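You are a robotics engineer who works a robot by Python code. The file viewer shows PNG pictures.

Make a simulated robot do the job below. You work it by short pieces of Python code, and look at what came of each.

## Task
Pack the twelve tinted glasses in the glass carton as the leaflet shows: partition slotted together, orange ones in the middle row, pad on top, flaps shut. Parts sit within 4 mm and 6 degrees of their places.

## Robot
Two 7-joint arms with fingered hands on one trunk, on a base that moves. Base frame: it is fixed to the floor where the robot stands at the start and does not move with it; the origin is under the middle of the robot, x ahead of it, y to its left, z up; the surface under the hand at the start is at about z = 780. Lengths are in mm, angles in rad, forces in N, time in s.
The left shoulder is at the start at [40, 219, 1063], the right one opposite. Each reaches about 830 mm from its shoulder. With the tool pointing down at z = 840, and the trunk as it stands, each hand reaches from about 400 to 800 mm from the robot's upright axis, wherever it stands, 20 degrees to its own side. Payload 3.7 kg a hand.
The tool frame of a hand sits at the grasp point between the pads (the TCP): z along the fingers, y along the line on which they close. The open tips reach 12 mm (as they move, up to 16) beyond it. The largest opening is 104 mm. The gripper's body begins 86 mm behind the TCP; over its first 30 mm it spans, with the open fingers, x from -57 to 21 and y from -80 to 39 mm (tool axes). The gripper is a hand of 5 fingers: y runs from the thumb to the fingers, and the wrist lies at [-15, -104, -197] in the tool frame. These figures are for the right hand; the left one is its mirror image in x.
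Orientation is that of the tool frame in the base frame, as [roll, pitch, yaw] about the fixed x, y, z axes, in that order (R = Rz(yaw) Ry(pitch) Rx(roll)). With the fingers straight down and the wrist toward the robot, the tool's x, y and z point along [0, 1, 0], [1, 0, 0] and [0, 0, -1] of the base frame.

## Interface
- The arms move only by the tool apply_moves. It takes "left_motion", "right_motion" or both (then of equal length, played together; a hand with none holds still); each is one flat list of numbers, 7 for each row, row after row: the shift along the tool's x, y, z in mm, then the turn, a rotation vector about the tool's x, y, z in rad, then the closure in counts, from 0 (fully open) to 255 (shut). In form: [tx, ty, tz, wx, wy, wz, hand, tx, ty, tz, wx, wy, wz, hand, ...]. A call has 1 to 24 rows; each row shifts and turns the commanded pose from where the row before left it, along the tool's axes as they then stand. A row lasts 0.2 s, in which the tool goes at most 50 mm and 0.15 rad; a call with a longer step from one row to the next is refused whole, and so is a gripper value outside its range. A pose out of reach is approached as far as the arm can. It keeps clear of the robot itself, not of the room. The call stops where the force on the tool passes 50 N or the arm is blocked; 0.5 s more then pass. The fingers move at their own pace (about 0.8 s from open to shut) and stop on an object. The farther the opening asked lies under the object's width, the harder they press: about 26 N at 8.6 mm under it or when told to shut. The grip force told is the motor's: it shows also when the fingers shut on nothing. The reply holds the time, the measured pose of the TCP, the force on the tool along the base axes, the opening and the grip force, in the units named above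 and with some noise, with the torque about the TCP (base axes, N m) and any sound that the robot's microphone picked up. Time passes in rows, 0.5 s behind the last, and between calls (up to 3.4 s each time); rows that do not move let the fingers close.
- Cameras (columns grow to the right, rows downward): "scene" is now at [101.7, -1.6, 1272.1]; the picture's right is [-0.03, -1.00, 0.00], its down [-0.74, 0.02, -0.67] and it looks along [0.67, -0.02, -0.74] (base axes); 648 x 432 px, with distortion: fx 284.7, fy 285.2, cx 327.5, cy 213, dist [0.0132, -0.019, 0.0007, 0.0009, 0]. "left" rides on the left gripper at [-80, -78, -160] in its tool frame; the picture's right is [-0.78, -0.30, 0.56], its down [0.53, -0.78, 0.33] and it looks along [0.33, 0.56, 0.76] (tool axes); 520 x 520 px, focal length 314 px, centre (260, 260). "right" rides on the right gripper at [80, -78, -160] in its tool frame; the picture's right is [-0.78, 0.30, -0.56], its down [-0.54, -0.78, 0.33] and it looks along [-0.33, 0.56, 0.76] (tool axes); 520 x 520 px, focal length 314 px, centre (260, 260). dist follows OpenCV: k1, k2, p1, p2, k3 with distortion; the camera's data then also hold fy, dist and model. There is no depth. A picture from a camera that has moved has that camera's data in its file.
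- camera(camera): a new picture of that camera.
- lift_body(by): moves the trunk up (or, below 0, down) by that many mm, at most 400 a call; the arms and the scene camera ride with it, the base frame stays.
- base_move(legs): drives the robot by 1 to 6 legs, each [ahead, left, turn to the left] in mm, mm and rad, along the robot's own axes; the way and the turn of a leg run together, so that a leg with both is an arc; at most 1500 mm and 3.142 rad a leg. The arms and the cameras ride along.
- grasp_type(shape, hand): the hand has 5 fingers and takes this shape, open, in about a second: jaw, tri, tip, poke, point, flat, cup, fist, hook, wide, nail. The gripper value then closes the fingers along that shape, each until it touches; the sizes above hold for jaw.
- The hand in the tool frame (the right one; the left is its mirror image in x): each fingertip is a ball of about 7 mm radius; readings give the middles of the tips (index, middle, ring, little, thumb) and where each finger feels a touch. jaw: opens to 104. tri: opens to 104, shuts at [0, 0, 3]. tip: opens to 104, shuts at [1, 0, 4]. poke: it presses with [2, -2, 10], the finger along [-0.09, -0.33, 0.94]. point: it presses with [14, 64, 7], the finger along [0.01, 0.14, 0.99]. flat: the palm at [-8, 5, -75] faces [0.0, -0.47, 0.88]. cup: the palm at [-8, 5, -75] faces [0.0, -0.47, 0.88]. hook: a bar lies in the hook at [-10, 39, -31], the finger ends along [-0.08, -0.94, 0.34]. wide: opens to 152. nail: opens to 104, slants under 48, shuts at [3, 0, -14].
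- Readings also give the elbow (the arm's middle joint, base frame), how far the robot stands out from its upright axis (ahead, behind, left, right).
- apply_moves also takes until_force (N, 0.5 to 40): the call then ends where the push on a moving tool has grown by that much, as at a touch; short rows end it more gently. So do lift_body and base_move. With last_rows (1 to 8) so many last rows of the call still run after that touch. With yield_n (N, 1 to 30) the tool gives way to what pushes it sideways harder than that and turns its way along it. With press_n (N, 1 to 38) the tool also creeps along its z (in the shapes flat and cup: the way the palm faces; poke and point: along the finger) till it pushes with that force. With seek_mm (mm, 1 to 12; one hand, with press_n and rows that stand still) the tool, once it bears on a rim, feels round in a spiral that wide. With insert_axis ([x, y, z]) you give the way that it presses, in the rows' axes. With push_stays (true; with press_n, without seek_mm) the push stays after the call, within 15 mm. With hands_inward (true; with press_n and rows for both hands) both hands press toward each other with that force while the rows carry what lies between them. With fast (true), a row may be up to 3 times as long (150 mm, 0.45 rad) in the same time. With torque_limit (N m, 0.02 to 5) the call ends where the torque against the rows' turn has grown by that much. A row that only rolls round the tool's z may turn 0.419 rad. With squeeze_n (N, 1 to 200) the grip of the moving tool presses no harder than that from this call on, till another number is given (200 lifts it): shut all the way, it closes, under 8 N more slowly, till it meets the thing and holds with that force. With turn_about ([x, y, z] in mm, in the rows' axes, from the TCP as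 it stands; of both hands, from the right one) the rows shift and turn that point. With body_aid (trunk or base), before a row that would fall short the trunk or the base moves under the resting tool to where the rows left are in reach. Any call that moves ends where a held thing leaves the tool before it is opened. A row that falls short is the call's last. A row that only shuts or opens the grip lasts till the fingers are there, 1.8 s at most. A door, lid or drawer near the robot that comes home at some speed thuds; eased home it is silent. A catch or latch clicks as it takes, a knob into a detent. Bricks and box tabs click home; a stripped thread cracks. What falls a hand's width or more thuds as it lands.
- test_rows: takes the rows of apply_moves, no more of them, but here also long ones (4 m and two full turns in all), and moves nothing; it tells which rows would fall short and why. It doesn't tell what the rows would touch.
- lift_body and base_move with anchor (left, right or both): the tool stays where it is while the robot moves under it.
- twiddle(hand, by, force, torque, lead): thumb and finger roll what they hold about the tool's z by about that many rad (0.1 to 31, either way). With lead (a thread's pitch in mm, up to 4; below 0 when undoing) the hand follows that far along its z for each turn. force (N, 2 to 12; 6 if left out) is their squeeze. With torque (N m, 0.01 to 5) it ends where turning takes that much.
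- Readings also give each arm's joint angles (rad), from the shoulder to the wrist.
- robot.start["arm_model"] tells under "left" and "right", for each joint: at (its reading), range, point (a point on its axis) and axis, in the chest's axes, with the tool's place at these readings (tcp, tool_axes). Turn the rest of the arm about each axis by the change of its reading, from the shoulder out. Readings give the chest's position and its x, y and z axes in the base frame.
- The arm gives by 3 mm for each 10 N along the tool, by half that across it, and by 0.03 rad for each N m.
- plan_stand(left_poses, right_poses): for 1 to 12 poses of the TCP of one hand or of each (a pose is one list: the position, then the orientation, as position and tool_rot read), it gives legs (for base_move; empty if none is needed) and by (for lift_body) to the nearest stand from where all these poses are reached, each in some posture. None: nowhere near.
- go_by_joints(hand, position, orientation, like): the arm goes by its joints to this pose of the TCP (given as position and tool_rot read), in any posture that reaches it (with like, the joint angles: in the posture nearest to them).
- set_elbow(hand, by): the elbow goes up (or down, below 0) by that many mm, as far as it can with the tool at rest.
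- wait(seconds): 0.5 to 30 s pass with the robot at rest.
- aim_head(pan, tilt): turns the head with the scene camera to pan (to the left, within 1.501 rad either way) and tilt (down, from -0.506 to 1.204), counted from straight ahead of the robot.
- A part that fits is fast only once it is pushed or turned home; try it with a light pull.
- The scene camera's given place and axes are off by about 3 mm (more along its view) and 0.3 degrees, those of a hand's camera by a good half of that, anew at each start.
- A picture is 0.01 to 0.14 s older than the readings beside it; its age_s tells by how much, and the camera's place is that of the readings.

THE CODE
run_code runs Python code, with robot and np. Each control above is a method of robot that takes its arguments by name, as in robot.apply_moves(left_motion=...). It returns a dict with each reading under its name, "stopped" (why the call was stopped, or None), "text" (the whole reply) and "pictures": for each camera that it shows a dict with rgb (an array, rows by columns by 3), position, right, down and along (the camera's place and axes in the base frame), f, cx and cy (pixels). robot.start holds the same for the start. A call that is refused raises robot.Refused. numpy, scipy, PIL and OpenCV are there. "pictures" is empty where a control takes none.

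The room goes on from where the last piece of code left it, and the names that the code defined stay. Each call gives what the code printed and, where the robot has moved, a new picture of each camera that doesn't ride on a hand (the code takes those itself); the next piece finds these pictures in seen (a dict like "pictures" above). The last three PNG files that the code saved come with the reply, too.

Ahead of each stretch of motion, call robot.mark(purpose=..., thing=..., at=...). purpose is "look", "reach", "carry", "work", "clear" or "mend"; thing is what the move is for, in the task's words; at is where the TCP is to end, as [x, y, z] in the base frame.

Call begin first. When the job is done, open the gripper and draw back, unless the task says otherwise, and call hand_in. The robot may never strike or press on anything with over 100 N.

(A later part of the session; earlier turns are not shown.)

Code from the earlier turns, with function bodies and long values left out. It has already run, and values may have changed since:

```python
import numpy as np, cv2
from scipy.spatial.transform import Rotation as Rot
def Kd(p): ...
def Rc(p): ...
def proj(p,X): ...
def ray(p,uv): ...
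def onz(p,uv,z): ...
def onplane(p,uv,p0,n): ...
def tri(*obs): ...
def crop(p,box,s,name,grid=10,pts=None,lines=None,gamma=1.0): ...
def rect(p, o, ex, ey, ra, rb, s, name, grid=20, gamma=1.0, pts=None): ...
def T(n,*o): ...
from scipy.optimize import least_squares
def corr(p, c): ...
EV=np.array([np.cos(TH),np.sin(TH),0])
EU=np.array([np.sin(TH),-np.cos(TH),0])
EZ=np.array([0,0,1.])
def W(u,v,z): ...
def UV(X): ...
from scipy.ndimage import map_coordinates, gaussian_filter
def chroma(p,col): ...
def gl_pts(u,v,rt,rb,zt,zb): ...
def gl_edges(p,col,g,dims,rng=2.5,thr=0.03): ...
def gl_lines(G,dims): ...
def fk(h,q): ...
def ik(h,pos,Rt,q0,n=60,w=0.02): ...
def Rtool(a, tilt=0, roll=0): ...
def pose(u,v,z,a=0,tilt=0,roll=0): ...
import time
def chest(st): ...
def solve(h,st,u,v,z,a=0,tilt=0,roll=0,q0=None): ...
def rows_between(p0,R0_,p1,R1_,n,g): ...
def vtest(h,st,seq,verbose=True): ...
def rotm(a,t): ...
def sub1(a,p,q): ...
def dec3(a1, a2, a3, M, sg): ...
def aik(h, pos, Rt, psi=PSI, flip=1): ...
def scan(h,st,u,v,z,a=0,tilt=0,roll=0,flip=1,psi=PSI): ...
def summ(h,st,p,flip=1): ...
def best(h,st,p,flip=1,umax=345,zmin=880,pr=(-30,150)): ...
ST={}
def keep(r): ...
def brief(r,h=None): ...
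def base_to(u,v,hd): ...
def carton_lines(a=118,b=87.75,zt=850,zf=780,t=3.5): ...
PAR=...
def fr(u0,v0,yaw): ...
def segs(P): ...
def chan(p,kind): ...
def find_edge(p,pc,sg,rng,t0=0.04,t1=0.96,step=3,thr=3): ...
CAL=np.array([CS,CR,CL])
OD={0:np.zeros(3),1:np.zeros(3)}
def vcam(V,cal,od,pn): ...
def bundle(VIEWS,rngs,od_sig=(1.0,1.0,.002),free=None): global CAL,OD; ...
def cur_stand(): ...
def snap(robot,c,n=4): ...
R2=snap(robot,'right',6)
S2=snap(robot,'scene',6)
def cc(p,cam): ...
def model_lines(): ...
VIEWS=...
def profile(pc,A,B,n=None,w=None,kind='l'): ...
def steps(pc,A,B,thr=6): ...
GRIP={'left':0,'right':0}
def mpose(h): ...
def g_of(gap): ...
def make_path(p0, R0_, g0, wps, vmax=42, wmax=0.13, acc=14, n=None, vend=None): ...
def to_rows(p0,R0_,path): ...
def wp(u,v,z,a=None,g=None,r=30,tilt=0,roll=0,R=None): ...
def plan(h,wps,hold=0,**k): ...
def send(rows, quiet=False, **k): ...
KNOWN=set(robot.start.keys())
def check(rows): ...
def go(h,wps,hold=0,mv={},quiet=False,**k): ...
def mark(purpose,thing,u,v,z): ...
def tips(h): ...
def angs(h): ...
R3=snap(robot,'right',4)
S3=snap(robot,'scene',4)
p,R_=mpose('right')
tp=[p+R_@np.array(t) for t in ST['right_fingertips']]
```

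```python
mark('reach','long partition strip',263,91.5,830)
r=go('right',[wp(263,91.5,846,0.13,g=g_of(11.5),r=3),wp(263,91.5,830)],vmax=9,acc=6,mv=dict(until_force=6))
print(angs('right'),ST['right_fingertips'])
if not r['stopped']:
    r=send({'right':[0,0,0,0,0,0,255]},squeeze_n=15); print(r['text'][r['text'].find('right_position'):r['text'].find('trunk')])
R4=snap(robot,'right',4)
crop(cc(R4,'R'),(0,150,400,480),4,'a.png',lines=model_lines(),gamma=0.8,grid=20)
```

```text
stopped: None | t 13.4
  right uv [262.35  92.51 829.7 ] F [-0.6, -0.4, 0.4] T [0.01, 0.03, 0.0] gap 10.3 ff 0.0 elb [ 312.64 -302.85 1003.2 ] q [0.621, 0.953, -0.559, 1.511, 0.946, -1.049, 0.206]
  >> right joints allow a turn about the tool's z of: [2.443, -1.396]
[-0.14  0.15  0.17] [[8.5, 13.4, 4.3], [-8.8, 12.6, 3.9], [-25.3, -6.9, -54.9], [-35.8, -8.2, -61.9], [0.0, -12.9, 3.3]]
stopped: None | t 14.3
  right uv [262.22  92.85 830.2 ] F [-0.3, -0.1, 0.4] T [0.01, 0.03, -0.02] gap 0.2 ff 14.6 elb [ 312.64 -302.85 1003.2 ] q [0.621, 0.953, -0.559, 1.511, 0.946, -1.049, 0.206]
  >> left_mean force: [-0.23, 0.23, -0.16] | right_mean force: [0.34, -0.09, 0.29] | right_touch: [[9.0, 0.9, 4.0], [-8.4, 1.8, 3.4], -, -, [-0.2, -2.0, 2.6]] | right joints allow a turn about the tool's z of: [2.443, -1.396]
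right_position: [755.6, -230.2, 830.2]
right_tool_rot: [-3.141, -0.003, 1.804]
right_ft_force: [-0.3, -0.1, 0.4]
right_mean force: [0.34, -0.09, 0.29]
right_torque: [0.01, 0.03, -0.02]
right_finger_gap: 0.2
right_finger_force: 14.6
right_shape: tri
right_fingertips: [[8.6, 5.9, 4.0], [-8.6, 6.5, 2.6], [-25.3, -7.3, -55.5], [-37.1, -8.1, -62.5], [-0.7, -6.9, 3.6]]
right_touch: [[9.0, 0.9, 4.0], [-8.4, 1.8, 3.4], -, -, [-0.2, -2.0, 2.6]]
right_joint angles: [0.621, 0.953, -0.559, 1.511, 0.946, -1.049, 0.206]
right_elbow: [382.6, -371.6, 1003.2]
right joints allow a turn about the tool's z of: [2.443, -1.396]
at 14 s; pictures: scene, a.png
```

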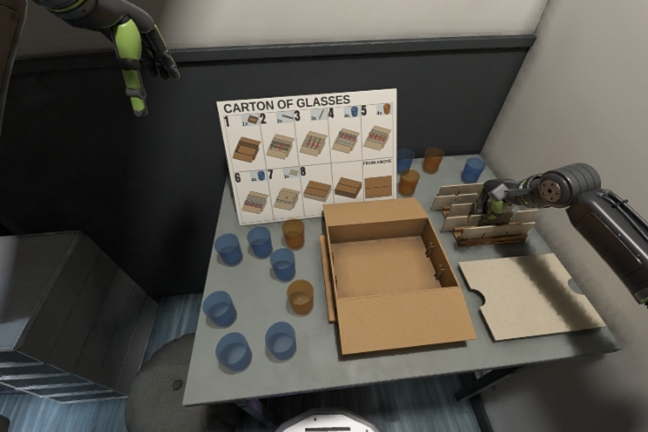

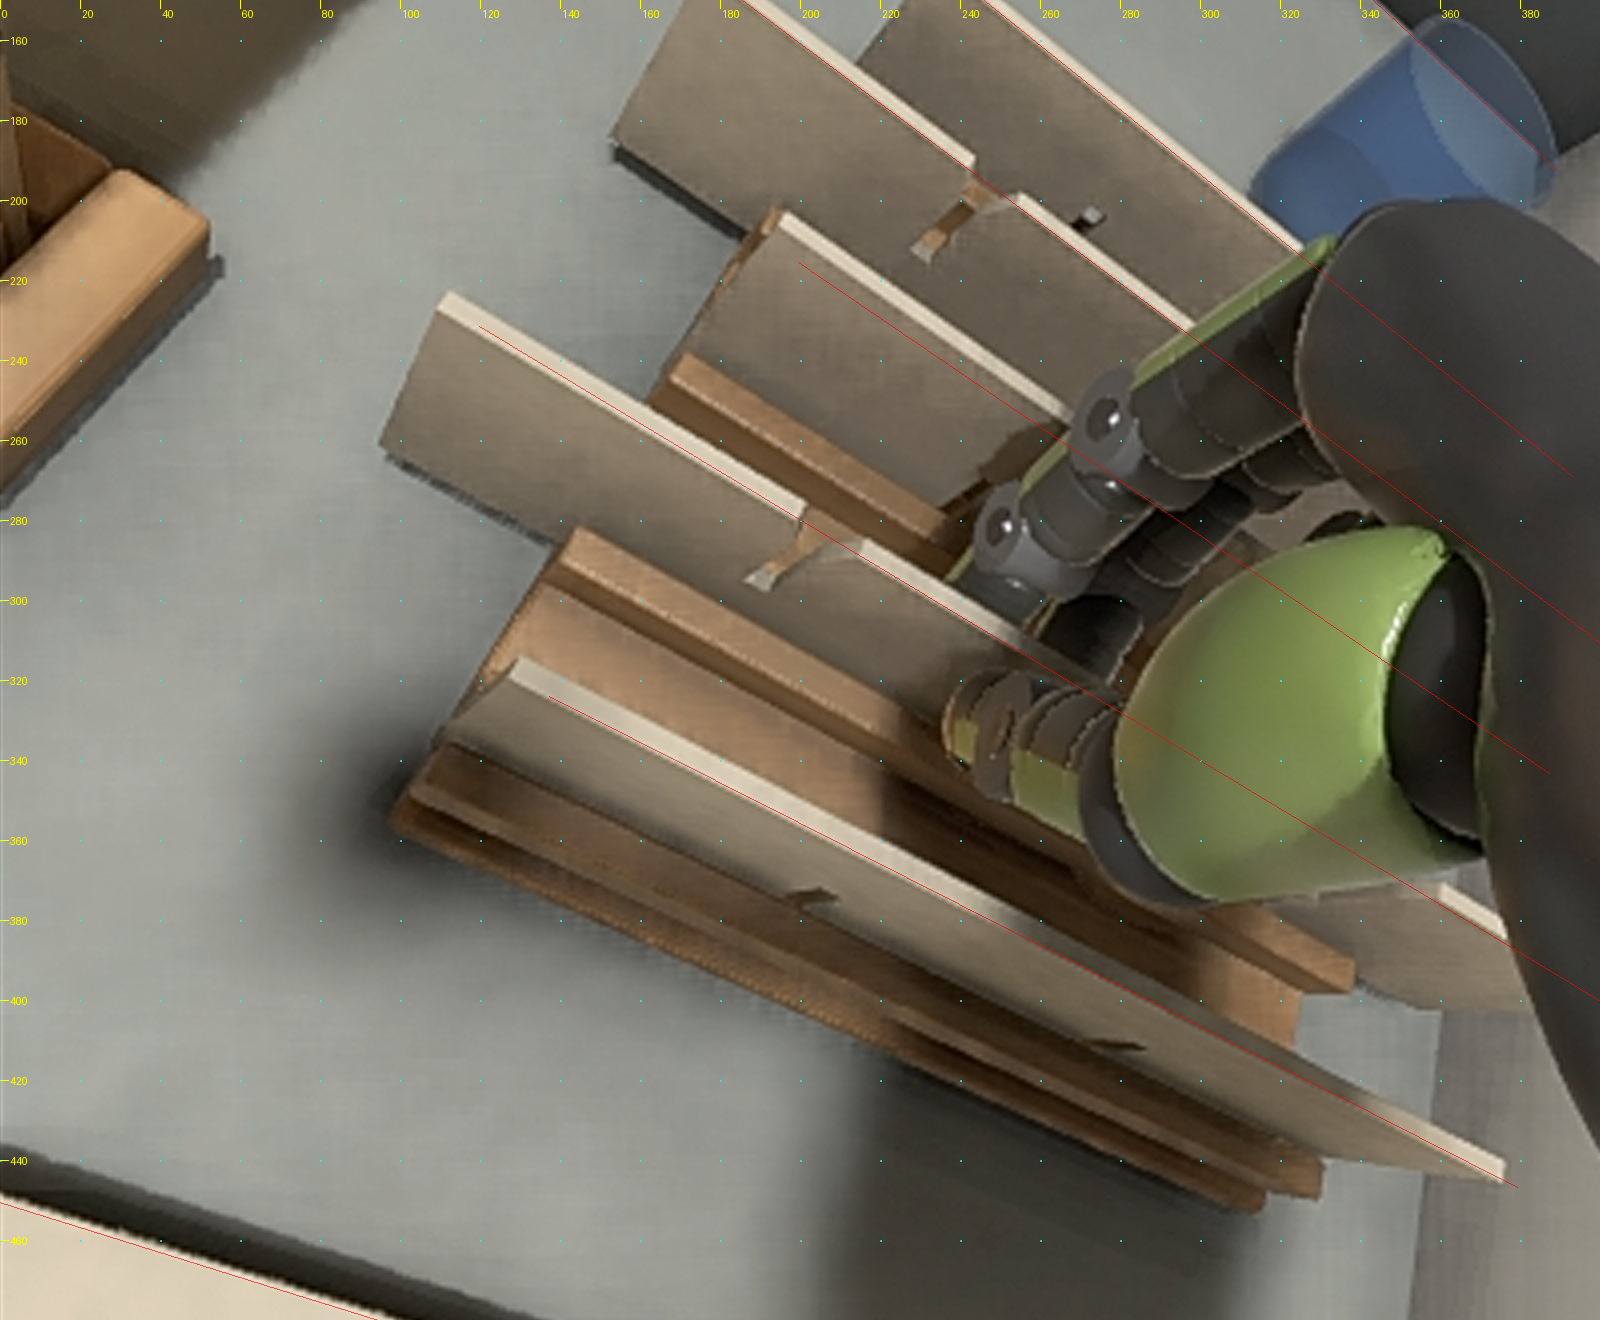

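```python
CMD={'right':(W(262.1,92.8,829.9),Rtool(0.0)),'left':mpose('left')}
def integ(h,rows):
    p,R_=CMD[h]
    for r_ in np.array(rows).reshape(-1,7):
        p=p+R_@r_[:3]; R_=R_@Rot.from_rotvec(r_[3:6]).as_matrix()
    CMD[h]=(p,R_)
def plan(h,wps,hold=0,**k):
    p0,R0_=CMD[h]; path=make_path(p0,R0_,GRIP[h],wps,**k); path+=[path[-1]]*hold
    return to_rows(p0,R0_,path)
def send(rows,quiet=False,**k):
    n=len(next(iter(rows.values())))//7; r=None
    for i in range(0,n,24):
        part={h:v[7*i:7*(i+24)] for h,v in rows.items()}
        r=keep(robot.apply_moves(**{h+'_motion':v for h,v in part.items()},**k))
        for h,v in part.items():
            GRIP[h]=v[-1]; integ(h,v)
            if r['stopped'] or 'press_n' in k or 'yield_n' in k: CMD[h]=mpose(h)
        if r['stopped']: break
    if not quiet:
        print('stopped:',r['stopped'],'| t',r.get('clock'))
        for h in rows:
            p,R_=mpose(h); e=Rot.from_matrix(R_@CMD[h][1].T).as_rotvec()
            print(' ',h,'uv',UV(p),'err',UV(p)-UV(CMD[h][0]),'mrad',1000*np.array([e@EU,e@EV,e[2]]),'F',np.array([np.dot(r[h+'_ft_force'],a) for a in(EU,EV,EZ)]),'gap',r[h+'_finger_gap'],'ff',r[h+'_finger_force'],'elb',UV(r[h+'_elbow']).round())
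        extra=[l for l in r['text'].split('\n') if not l.split(':')[0].strip() in KNOWN and 'joints allow' not in l]
        if extra: print('  >>',' | '.join(extra))
    return r
mark('carry','long partition strip',-23,25.5,829)
r=go('right',[wp(262.1,92.8,912,r=30),wp(60,35,922,r=60),wp(-23.1,25.5,905,0.16)],hold=2)
R5=snap(robot,'right',4); S5=snap(robot,'scene',4); T5=mpose('right')
crop(cc(R5,'R'),(0,100,420,500),3.5,'a.png',lines=model_lines(),gamma=0.8,grid=20)
crop(cc(S5,'S'),(310,170,480,320),8,'b.png',gamma=0.7,lines=model_lines())
```

```text
stopped: None | t 18.0
  right uv [-25.88  28.84 906.4 ] err [-2.78  3.34  1.4 ] mrad [-0.59  3.   -5.21] F [-0.03  0.32 -1.2 ] gap 0.1 ff 15.3 elb [ 220. -204.  972.]
  >> left_mean force: [-0.1, 0.02, -0.19] | right_mean force: [-0.01, 0.01, -0.11] | right_touch: [[7.1, 1.7, 4.9], [-9.3, 1.5, 2.8], -, -, [-0.2, -0.7, 3.5]]
at 18 s; pictures: scene, a.png, b.png
```

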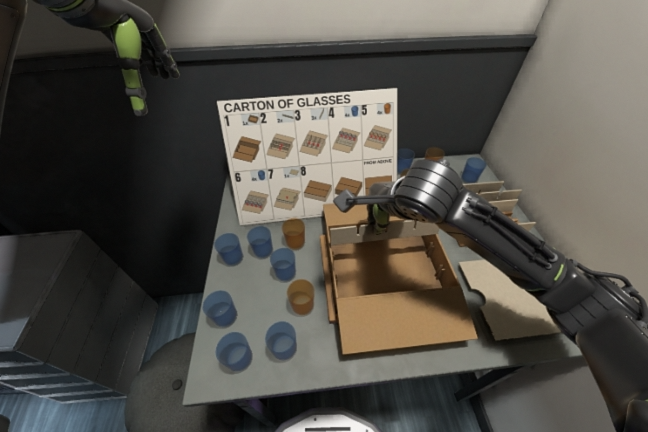

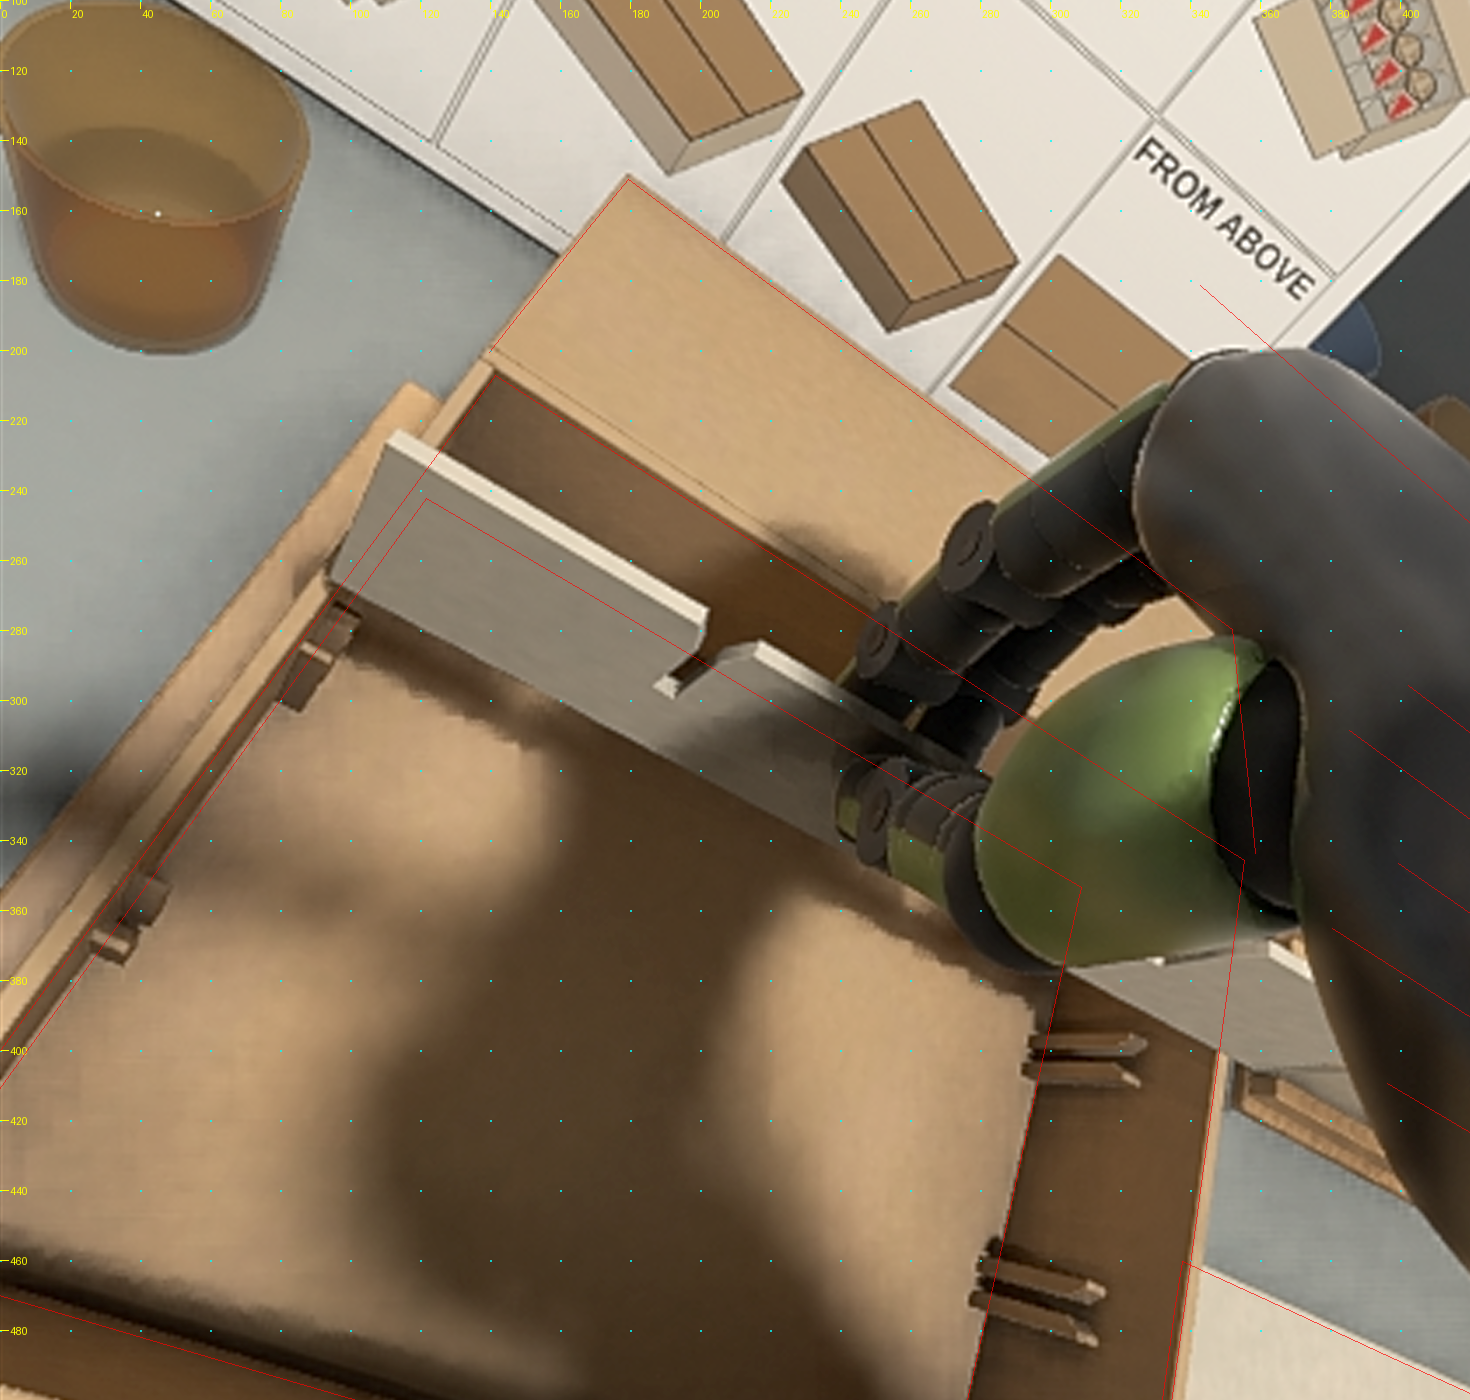

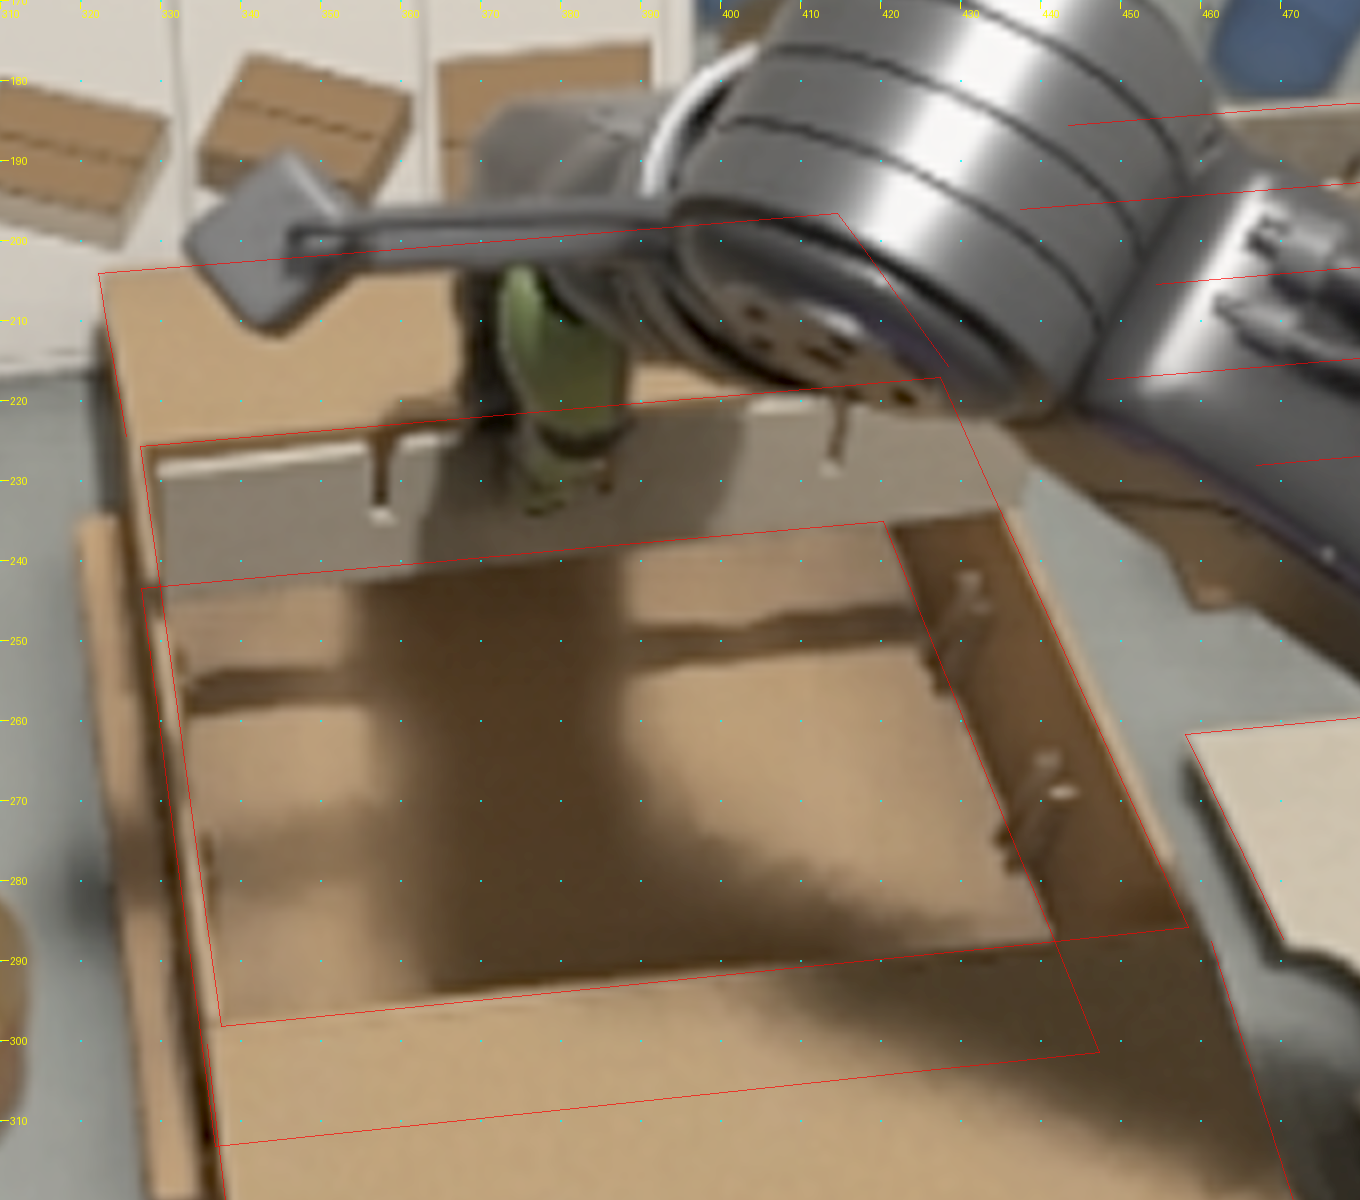

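```python
VIEWS+=[dict(p=R3,cam=1,stand=1,e='ff:.85:.98 ffR pF s1:.02:.9 s2:.02:.15 s2:.27:.42 s2:.85:.95 s3:.02:.25 s4:.02:.18 s4:.28:.42 s5:.02:.45 tB:.1:.4'),
 dict(p=R5,cam=1,stand=1,e='rimF:.02:.38 rimR:.04:.6 rimL:.04:.6 rimL:.85:.98 flR:.04:.7 ff:.02:.55 ffL pF:.02:.5'),
 dict(p=S5,cam=0,stand=1,e='rimF:.02:.25 rimR:.1:.65 flR:.3:.75 ff:.02:.08 ffL nf nfR nfL pL1 pL2 tF:.04:.7 tL')]
t=time.time(); bundle(VIEWS,[2,1.3]); print(time.time()-t)
```

```text
0 0  rimF:0.0 rimR:0.2 flF:-0.0 flR:-0.0 ff:-0.1 ffR:0.1 ffL:-0.1 nf:-0.0 nfR:0.1 nfL:-0.6 pF:0.2 pN:-0.0 pL1:0.2 pL2:0.1 pR1:0.1 pR2:0.0 s1:-0.2 s2:-0.1 s3:0.0 s4:-0.1 s5:0.3 tF:0.0 tL:0.1 tB:0.1
1 0  rimF:0.1 rimR:-0.0 flF:-0.1 flR:0.0 ff:0.0 ffR:0.0 ffL:-0.1 nf:0.0 nfR:-0.0 pF:-0.0 pN:0.0 pL1:0.1 pL2:-0.1 s1:0.2 s2:0.1 s3:-0.1 s4:-0.1 s5:0.1 tB:0.0 tF:-0.3
2 0  rimF:0.1 flF:0.3 ff:-0.2 ffR:-0.0 ffL:0.1 tL:0.1
0 1  rimF:-0.1 rimR:0.1 flF:-0.1 flR:0.0 ff:-0.0 ffR:0.1 ffL:-0.0 nf:0.0 nfR:0.0 nfL:-0.0 pF:-0.0 pN:-0.0 pL1:-0.0 pL2:0.2 pR1:0.0 pR2:0.0 s1:0.1 s2:0.1 s3:-0.1 s4:-0.1 s5:0.2 tF:0.0 tL:0.1 tB:-0.0
1 1  rimF:0.1 rimR:0.1 rimN:-0.0 rimL:0.0 flF:0.0 flR:-0.1 flL:-0.0 ff:-0.1 ffR:0.0 ffL:-0.0 pF:0.0 pL2:0.1 pR2:0.0 s1:-0.0 s2:0.0 s2:-0.1 s3:-0.0 s4:0.0 s5:0.0
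2 1  tL:-0.1
1 1  rimF:0.1 rimR:-0.0 flF:0.1 ff:-0.1 ffR:-0.1 pF:-0.1 pL2:-0.2 pR2:-0.1 s1:-0.2 s1:0.2 s2:0.1 s2:0.1 s2:-0.1 s3:-0.1 s4:0.0 s4:0.0 s5:-0.0 tB:0.1
0 1  rimF:0.0 rimR:0.1 flF:-0.0 flR:0.0 ff:-0.1 ffR:0.1 ffL:0.0 nf:0.0 nfR:0.0 nfL:-0.0 pF:0.1 pN:-0.1 pL1:-0.0 pL2:0.1 pR1:0.1 pR2:0.0 s1:-0.1 s2:0.0 s3:-0.2 s4:-0.1 s5:0.3 tF:0.0 tL:-0.0
1 1  ff:0.2 ffR:0.1 pF:-0.0 s1:-0.3 s2:-0.1 s2:-0.2 s2:0.1 s3:0.1 s4:0.1 s4:0.0 s5:-0.1 tB:-0.1
1 1  rimF:0.0 rimR:-0.0 rimL:0.0 rimL:-0.1 flR:-0.0 ff:-0.0 ffL:-0.0 pF:0.1
0 1  rimF:-0.1 rimR:-0.0 flR:0.0 ff:-0.0 ffL:-0.0 nf:-0.0 nfR:0.0 nfL:-0.0 pL1:0.1 pL2:-0.0 tF:0.1 tL:-0.0
cu=-3.6(0.9) cv=-3.8(1.0) cy=0.0002(0.0011) a=116.8(0.1) b=87.5(0.1) zt=854.2(1.1) zf=785.4(1.1) aw=120.6(0.1) vff=178.4(0.3) zff=830.9(1.1) vnf=-178.2(0.2) znf=831.9(1.2) pu=281.8(1.0) pv=-93.8(1.0) py=-0.0010(0.0013) pa=115.0(0.2) pb=85.4(0.1) pz=799.2(1.2) zs=838.2(1.2) sy=0.0006(0.0013) v1=54.2(1.0) v2=90.5(1.0) v3=126.8(1.0) v4=163.0(1.0) v5=199.3(1.1) tz=778.9(1.2) tf=-218.3(1.0) tl=-403.9(1.0) tr=427.0(10.0) tb=397.6(1.4) ty=-0.0001(0.0012)
[[-0.4361 -0.8582  5.6924 -0.0049 -0.0061 -0.    ]
 [-0.4167  1.1337 -1.7167  0.0014 -0.0003  0.0042]
 [-0.0208 -0.2559 -0.4425  0.001   0.001   0.0035]] {0: array([-1.47  ,  1.2379,  0.0004]), 1: array([0., 0., 0.])} [[ 0.0522 -0.0779  0.0711  0.0002  0.0003 -0.0001]
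 [-0.2848 -0.0456 -0.3062  0.0003 -0.0012  0.0002]
 [ 0.1776 -0.123  -0.0361  0.0003  0.0005 -0.0003]
 [-0.0694 -0.0076  0.0882  0.0001 -0.0003  0.0001]
 [ 0.175  -0.2231  0.1084  0.0007  0.0004 -0.    ]
 [-0.1785  0.1119  0.0292 -0.0002 -0.0005  0.0005]
 [ 0.2818 -0.2454 -0.0907 -0.0001  0.0007  0.0002]
 [ 0.0023  0.0445 -0.0726 -0.0001 -0.0001  0.0001]
 [-0.3939  0.0134  0.1359  0.0002 -0.0003 -0.0004]
 [ 0.2038  0.5499  0.1258 -0.001   0.0004  0.0002]
 [ 0.0081  0.0276 -0.0644 -0.0003 -0.     -0.0001]]
123.79414319992065
at 18 s; pictures: none, as the robot has not moved
```

```python
def rgb_edge(p,pc,A,B,rng,t0=0.05,t1=0.95,step=3,thr=4,pol=None):
    if '_rgb' not in p: p['_rgb']=[gaussian_filter(p['rgb'][...,k].astype(float),0.5) for k in range(3)]
    C=p['_rgb']; qa,qb=proj(pc,[A,B]); n_=int(np.clip(np.linalg.norm(qb-qa)*(t1-t0)/step,3,30)); ts=np.linspace(t0,t1,n_)
    X=A+ts[:,None]*(B-A); q=proj(pc,X); d=(qb-qa)/np.linalg.norm(qb-qa); n=np.array([-d[1],d[0]]); ss=np.arange(-rng,rng+.01,0.1); out=[]
    if pol is not None and (proj(pc,pol)[0]-qa)@n<0: n=-n
    for t,q_ in zip(ts,q):
        if q_.min()<4 or q_[0]>C[0].shape[1]-5 or q_[1]>C[0].shape[0]-5: continue
        gs=[]
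        for c in C:
            pr=0
            for o in(-1,0,1):
                xy=q_+ss[:,None]*n+o*d; pr=pr+map_coordinates(c,[xy[:,1],xy[:,0]],order=3,prefilter=False)/3
            gs.append(np.gradient(pr,0.1))
        gs=np.array(gs); g=np.sqrt((gs**2).mean(0)) if pol is None else gs[2]
        j=g.argmax()
        if g[j]>thr and 0<j<len(ss)-1: out.append((t,q_+ss[j]*n,n))
    return out
def fit_model(model,x0,views,rngs=(4,2.5,1.5),sig=None,verbose=True):
    # model(x)-> dict name:(A,B[,pol]); views: list of (p,pc,'name:t0:t1 ...')
    x=np.array(x0,float)
    for rng in rngs:
        D=model(x); M=[]
        for p,pc,es in views:
            for e in es.split():
                e=e.split(':'); sg=D[e[0]]; m=rgb_edge(p,pc,sg[0],sg[1],rng,*[float(v) for v in e[1:]],pol=sg[2] if len(sg)>2 else None)
                if len(m)>=2: M.append((pc,e[0],np.array([a[0] for a in m]),np.array([a[1] for a in m]),np.array([a[2] for a in m])))
        def res(x,rep=False):
            D=model(x); r=[]; o=''
            for pc,e,t,xy,N in M:
                d=((proj(pc,D[e][0]+t[:,None]*(D[e][1]-D[e][0]))-xy)*N).sum(1)
                r+=list(0.4*np.sign(d)*np.sqrt(np.log1p((d/0.4)**2))/0.25*min(1,np.sqrt(4/len(d)))); o+=f' {e}:{np.median(d):.1f}({len(d)})'
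            if rep: print(o)
            if sig is not None: r+=list((x-np.array(x0))/np.array(sig))
            return np.array(r)
        s=least_squares(res,x,x_scale='jac'); x=s.x
    if verbose: res(x,True); print('fit',x,'sd',np.sqrt(np.diag(np.linalg.pinv(s.jac.T@s.jac))))
    return x
SH=52.; 
def strip_frame(x,a0):
    # x: u,v,z of the top middle, yaw, lean (about long axis), pitch (about normal) in degrees ; axes: l (tool -x), n (tool y), up
    R_=Rtool(a0+x[3]); Fm=np.array([-R_[:,0],R_[:,1],EZ]).T@Rot.from_euler('xy',np.radians(x[4:6])).as_matrix()
    o=W(*x[:3]); return lambda l,n,h: o+Fm@np.array([l,n,h])
def strip_model(a0,hl):
    def m(x):
        F=strip_frame(x,a0); h=x[6] if len(x)>6 else SH; l=x[7] if len(x)>7 else hl; t=1.5
        return dict(tn=(F(-l,-t,0),F(l,-t,0),F(0,5,0)),tf=(F(-l,t,0),F(l,t,0),F(0,-5,0)),bn=(F(-l,-t,-h),F(l,-t,-h)),bf=(F(-l,t,-h),F(l,t,-h)),
          ln=(F(-l,-t,0),F(-l,-t,-h)),lf=(F(-l,t,0),F(-l,t,-h)),rn=(F(l,-t,0),F(l,-t,-h)),rf=(F(l,t,0),F(l,t,-h)),
          le=(F(-l,-t,0),F(-l,t,0),F(0,0,0)),re=(F(l,-t,0),F(l,t,0),F(0,0,0)))
    return m
cR5=vcam(VIEWS[-2],CAL,OD,VIEWS[-2]['pn']); cS5=vcam(VIEWS[-1],CAL,OD,VIEWS[-1]['pn'])
m=strip_model(0,116)
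x=fit_model(m,[-5.5,28.5,914,0,0,0,52,116],[(R5,cR5,'tn:.02:.2 tn:.28:.36 tf:.02:.2 tf:.28:.36 bn:.02:.38 bn:.68:.9 ln le:.2:.8'),(S5,cS5,'bn:.02:.98 ln:.2:.9 rn:.5:.95')],sig=[5,5,5,3,5,3,2,1])
D=m(x); crop(cR5,(60,200,420,430),4.5,'a.png',lines=[v[:2] for v in D.values()],gamma=0.8,grid=20)
C=fr(PAR['cu'],PAR['cv'],PAR['cy'])
rect(cR5,C(PAR['a']-5,0,0),EV,EZ,(-60,60),(775,860),10,'b.png',grid=10,gamma=0.6)
xs=x
```

```text
tn:0.1(21) tn:0.0(8) tf:0.0(20) tf:0.1(9) bn:-0.0(30) bn:-0.0(21) ln:-0.1(11) le:-0.1(3) bn:0.1(28) ln:-0.5(3) rn:-0.0(2)
fit [ -6.67  27.07 917.91   0.59  -2.47  -1.01  51.79 115.68] sd [0.33 0.73 1.39 0.11 0.79 0.24 1.27 0.31]
at 18 s; pictures: a.png, b.png
```

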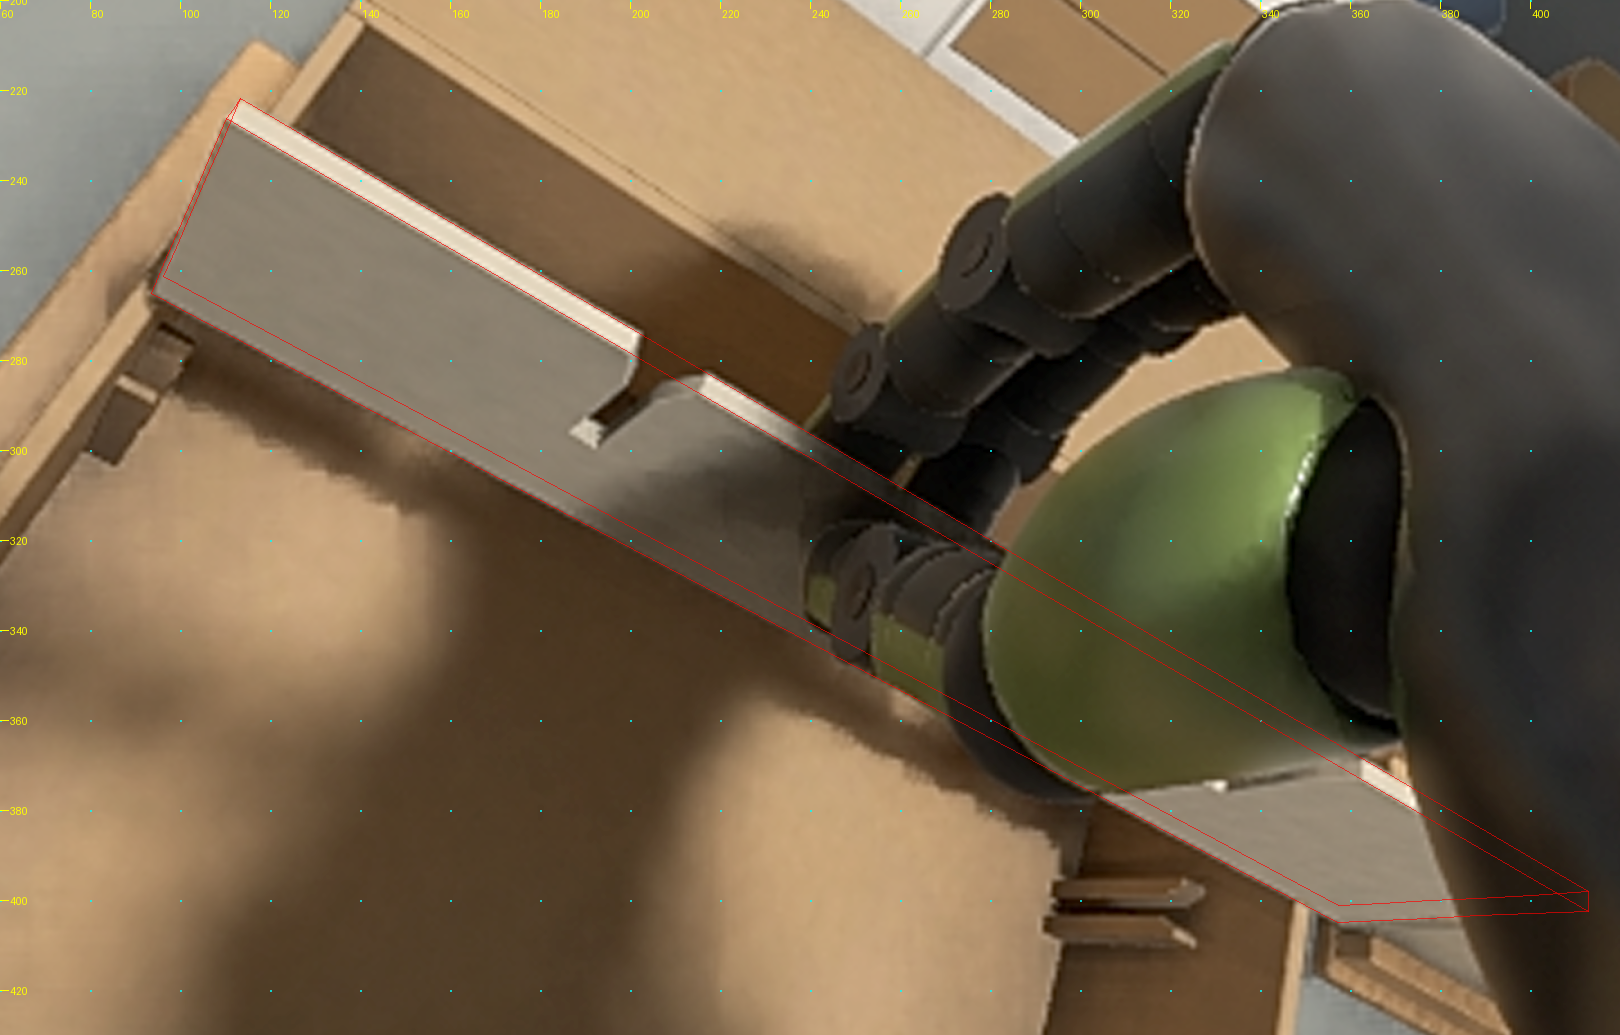

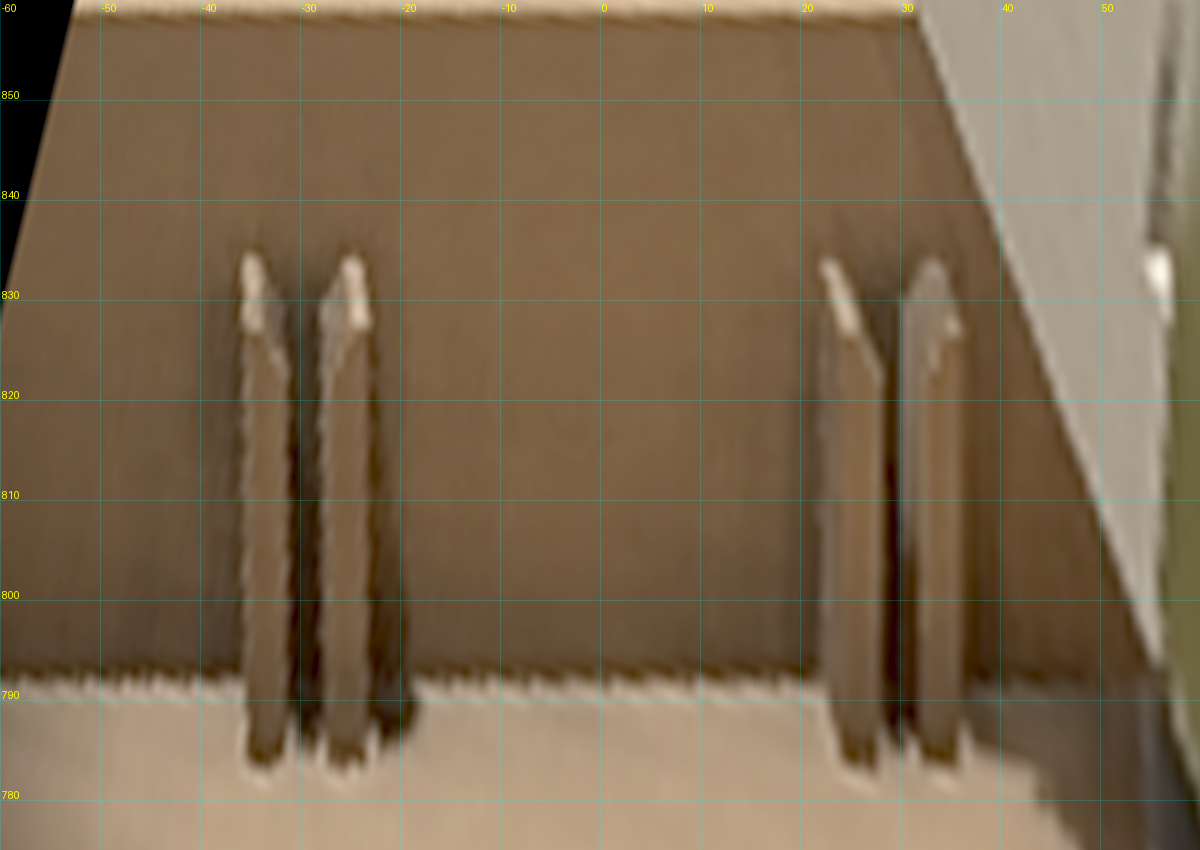

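```python
def fit_model(model,x0,views,rngs=(4,2.5,1.5),sig=None,verbose=True,extra=None):
    x=np.array(x0,float)
    for rng in rngs:
        D=model(x); M=[]
        for p,pc,es in views:
            for e in es.split():
                e=e.split(':'); sg=D[e[0]]; m=rgb_edge(p,pc,sg[0],sg[1],rng,*[float(v) for v in e[1:]],pol=sg[2] if len(sg)>2 else None)
                if len(m)>=2: M.append((pc,e[0],np.array([a[0] for a in m]),np.array([a[1] for a in m]),np.array([a[2] for a in m])))
        def res(x,rep=False):
            D=model(x); r=[]; o=''
            for pc,e,t,xy,N in M:
                d=((proj(pc,D[e][0]+t[:,None]*(D[e][1]-D[e][0]))-xy)*N).sum(1)
                r+=list(0.4*np.sign(d)*np.sqrt(np.log1p((d/0.4)**2))/0.25*min(1,np.sqrt(4/len(d)))); o+=f' {e}:{np.median(d):.1f}({len(d)})'
            if rep: print(o, extra(x) if extra else '')
            if sig is not None: r+=list((x-np.array(x0))/np.array(sig))
            if extra: r+=list(extra(x))
            return np.array(r)
        s=least_squares(res,x,x_scale='jac'); x=s.x
    if verbose: res(x,True); print('fit',x,'sd',np.sqrt(np.diag(np.linalg.pinv(s.jac.T@s.jac))))
    return x
def pinch_con(a0,T,depth,sd=0.8):
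    def f(x):
        F=strip_frame(x,a0); o=F(0,0,0); Fm=np.array([F(1,0,0)-o,F(0,1,0)-o,F(0,0,1)-o]); q=Fm@(T[0]+T[1]@np.array([0,0.2,3.5])-o)
        return np.array([q[1]/0.5,(q[2]+depth+3.5)/sd])
    return f
x=fit_model(m,[-6,28.5,915,0,-2,0,52,116],[(R5,cR5,'tn:.02:.2 tn:.28:.36 tn:.8:.86 tf:.8:.86 tf:.02:.2 tf:.28:.36 bn:.02:.38 bn:.68:.9 ln le:.2:.8 rn:.5:.95'),(S5,cS5,'bn:.02:.98 ln:.2:.9 rn:.5:.95 tn:.02:.22 tf:.05:.22 tn:.64:.72')],rngs=(2,1.2),sig=[5,5,5,3,5,3,2,1],extra=pinch_con(0,T5,8.2))
F=strip_frame(x,0)
for l in(-x[7],x[7]): print(UV(F(l,0,0)),UV(F(l,0,-x[6])))
print('walls',PAR['cu']-PAR['a'],PAR['cu']+PAR['a'],'slot v',PAR['cv']+29.6)
D=m(x); crop(cR5,(60,200,420,430),4.5,'a.png',lines=[v[:2] for v in D.values()],gamma=0.8,grid=20)
crop(cS5,(320,210,450,260),12,'b.png',lines=[v[:2] for v in D.values()],gamma=0.8,grid=20)
```

```text
tn:0.2(20) tn:0.2(8) tn:0.1(3) tf:0.3(3) tf:0.2(20) tf:0.3(9) bn:-0.0(30) bn:0.0(21) ln:-0.1(12) le:-0.2(3) rn:0.3(7) bn:0.1(27) ln:-0.3(3) rn:-0.2(2) tn:0.2(7) tf:0.5(6) tn:0.8(3) [2.64 0.54]
fit [ -6.83  28.69 914.75   0.34  -4.35  -1.52  49.17 115.98] sd [0.34 0.25 0.48 0.08 0.46 0.17 0.75 0.31]
[-122.77   28.    911.68] [-121.45   24.28  862.67]
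[109.11  29.38 917.82] [110.43  25.65 868.81]
walls -120.46226705386646 113.19445780110193 slot v 25.833099797048078
at 18 s; pictures: a.png, b.png
```

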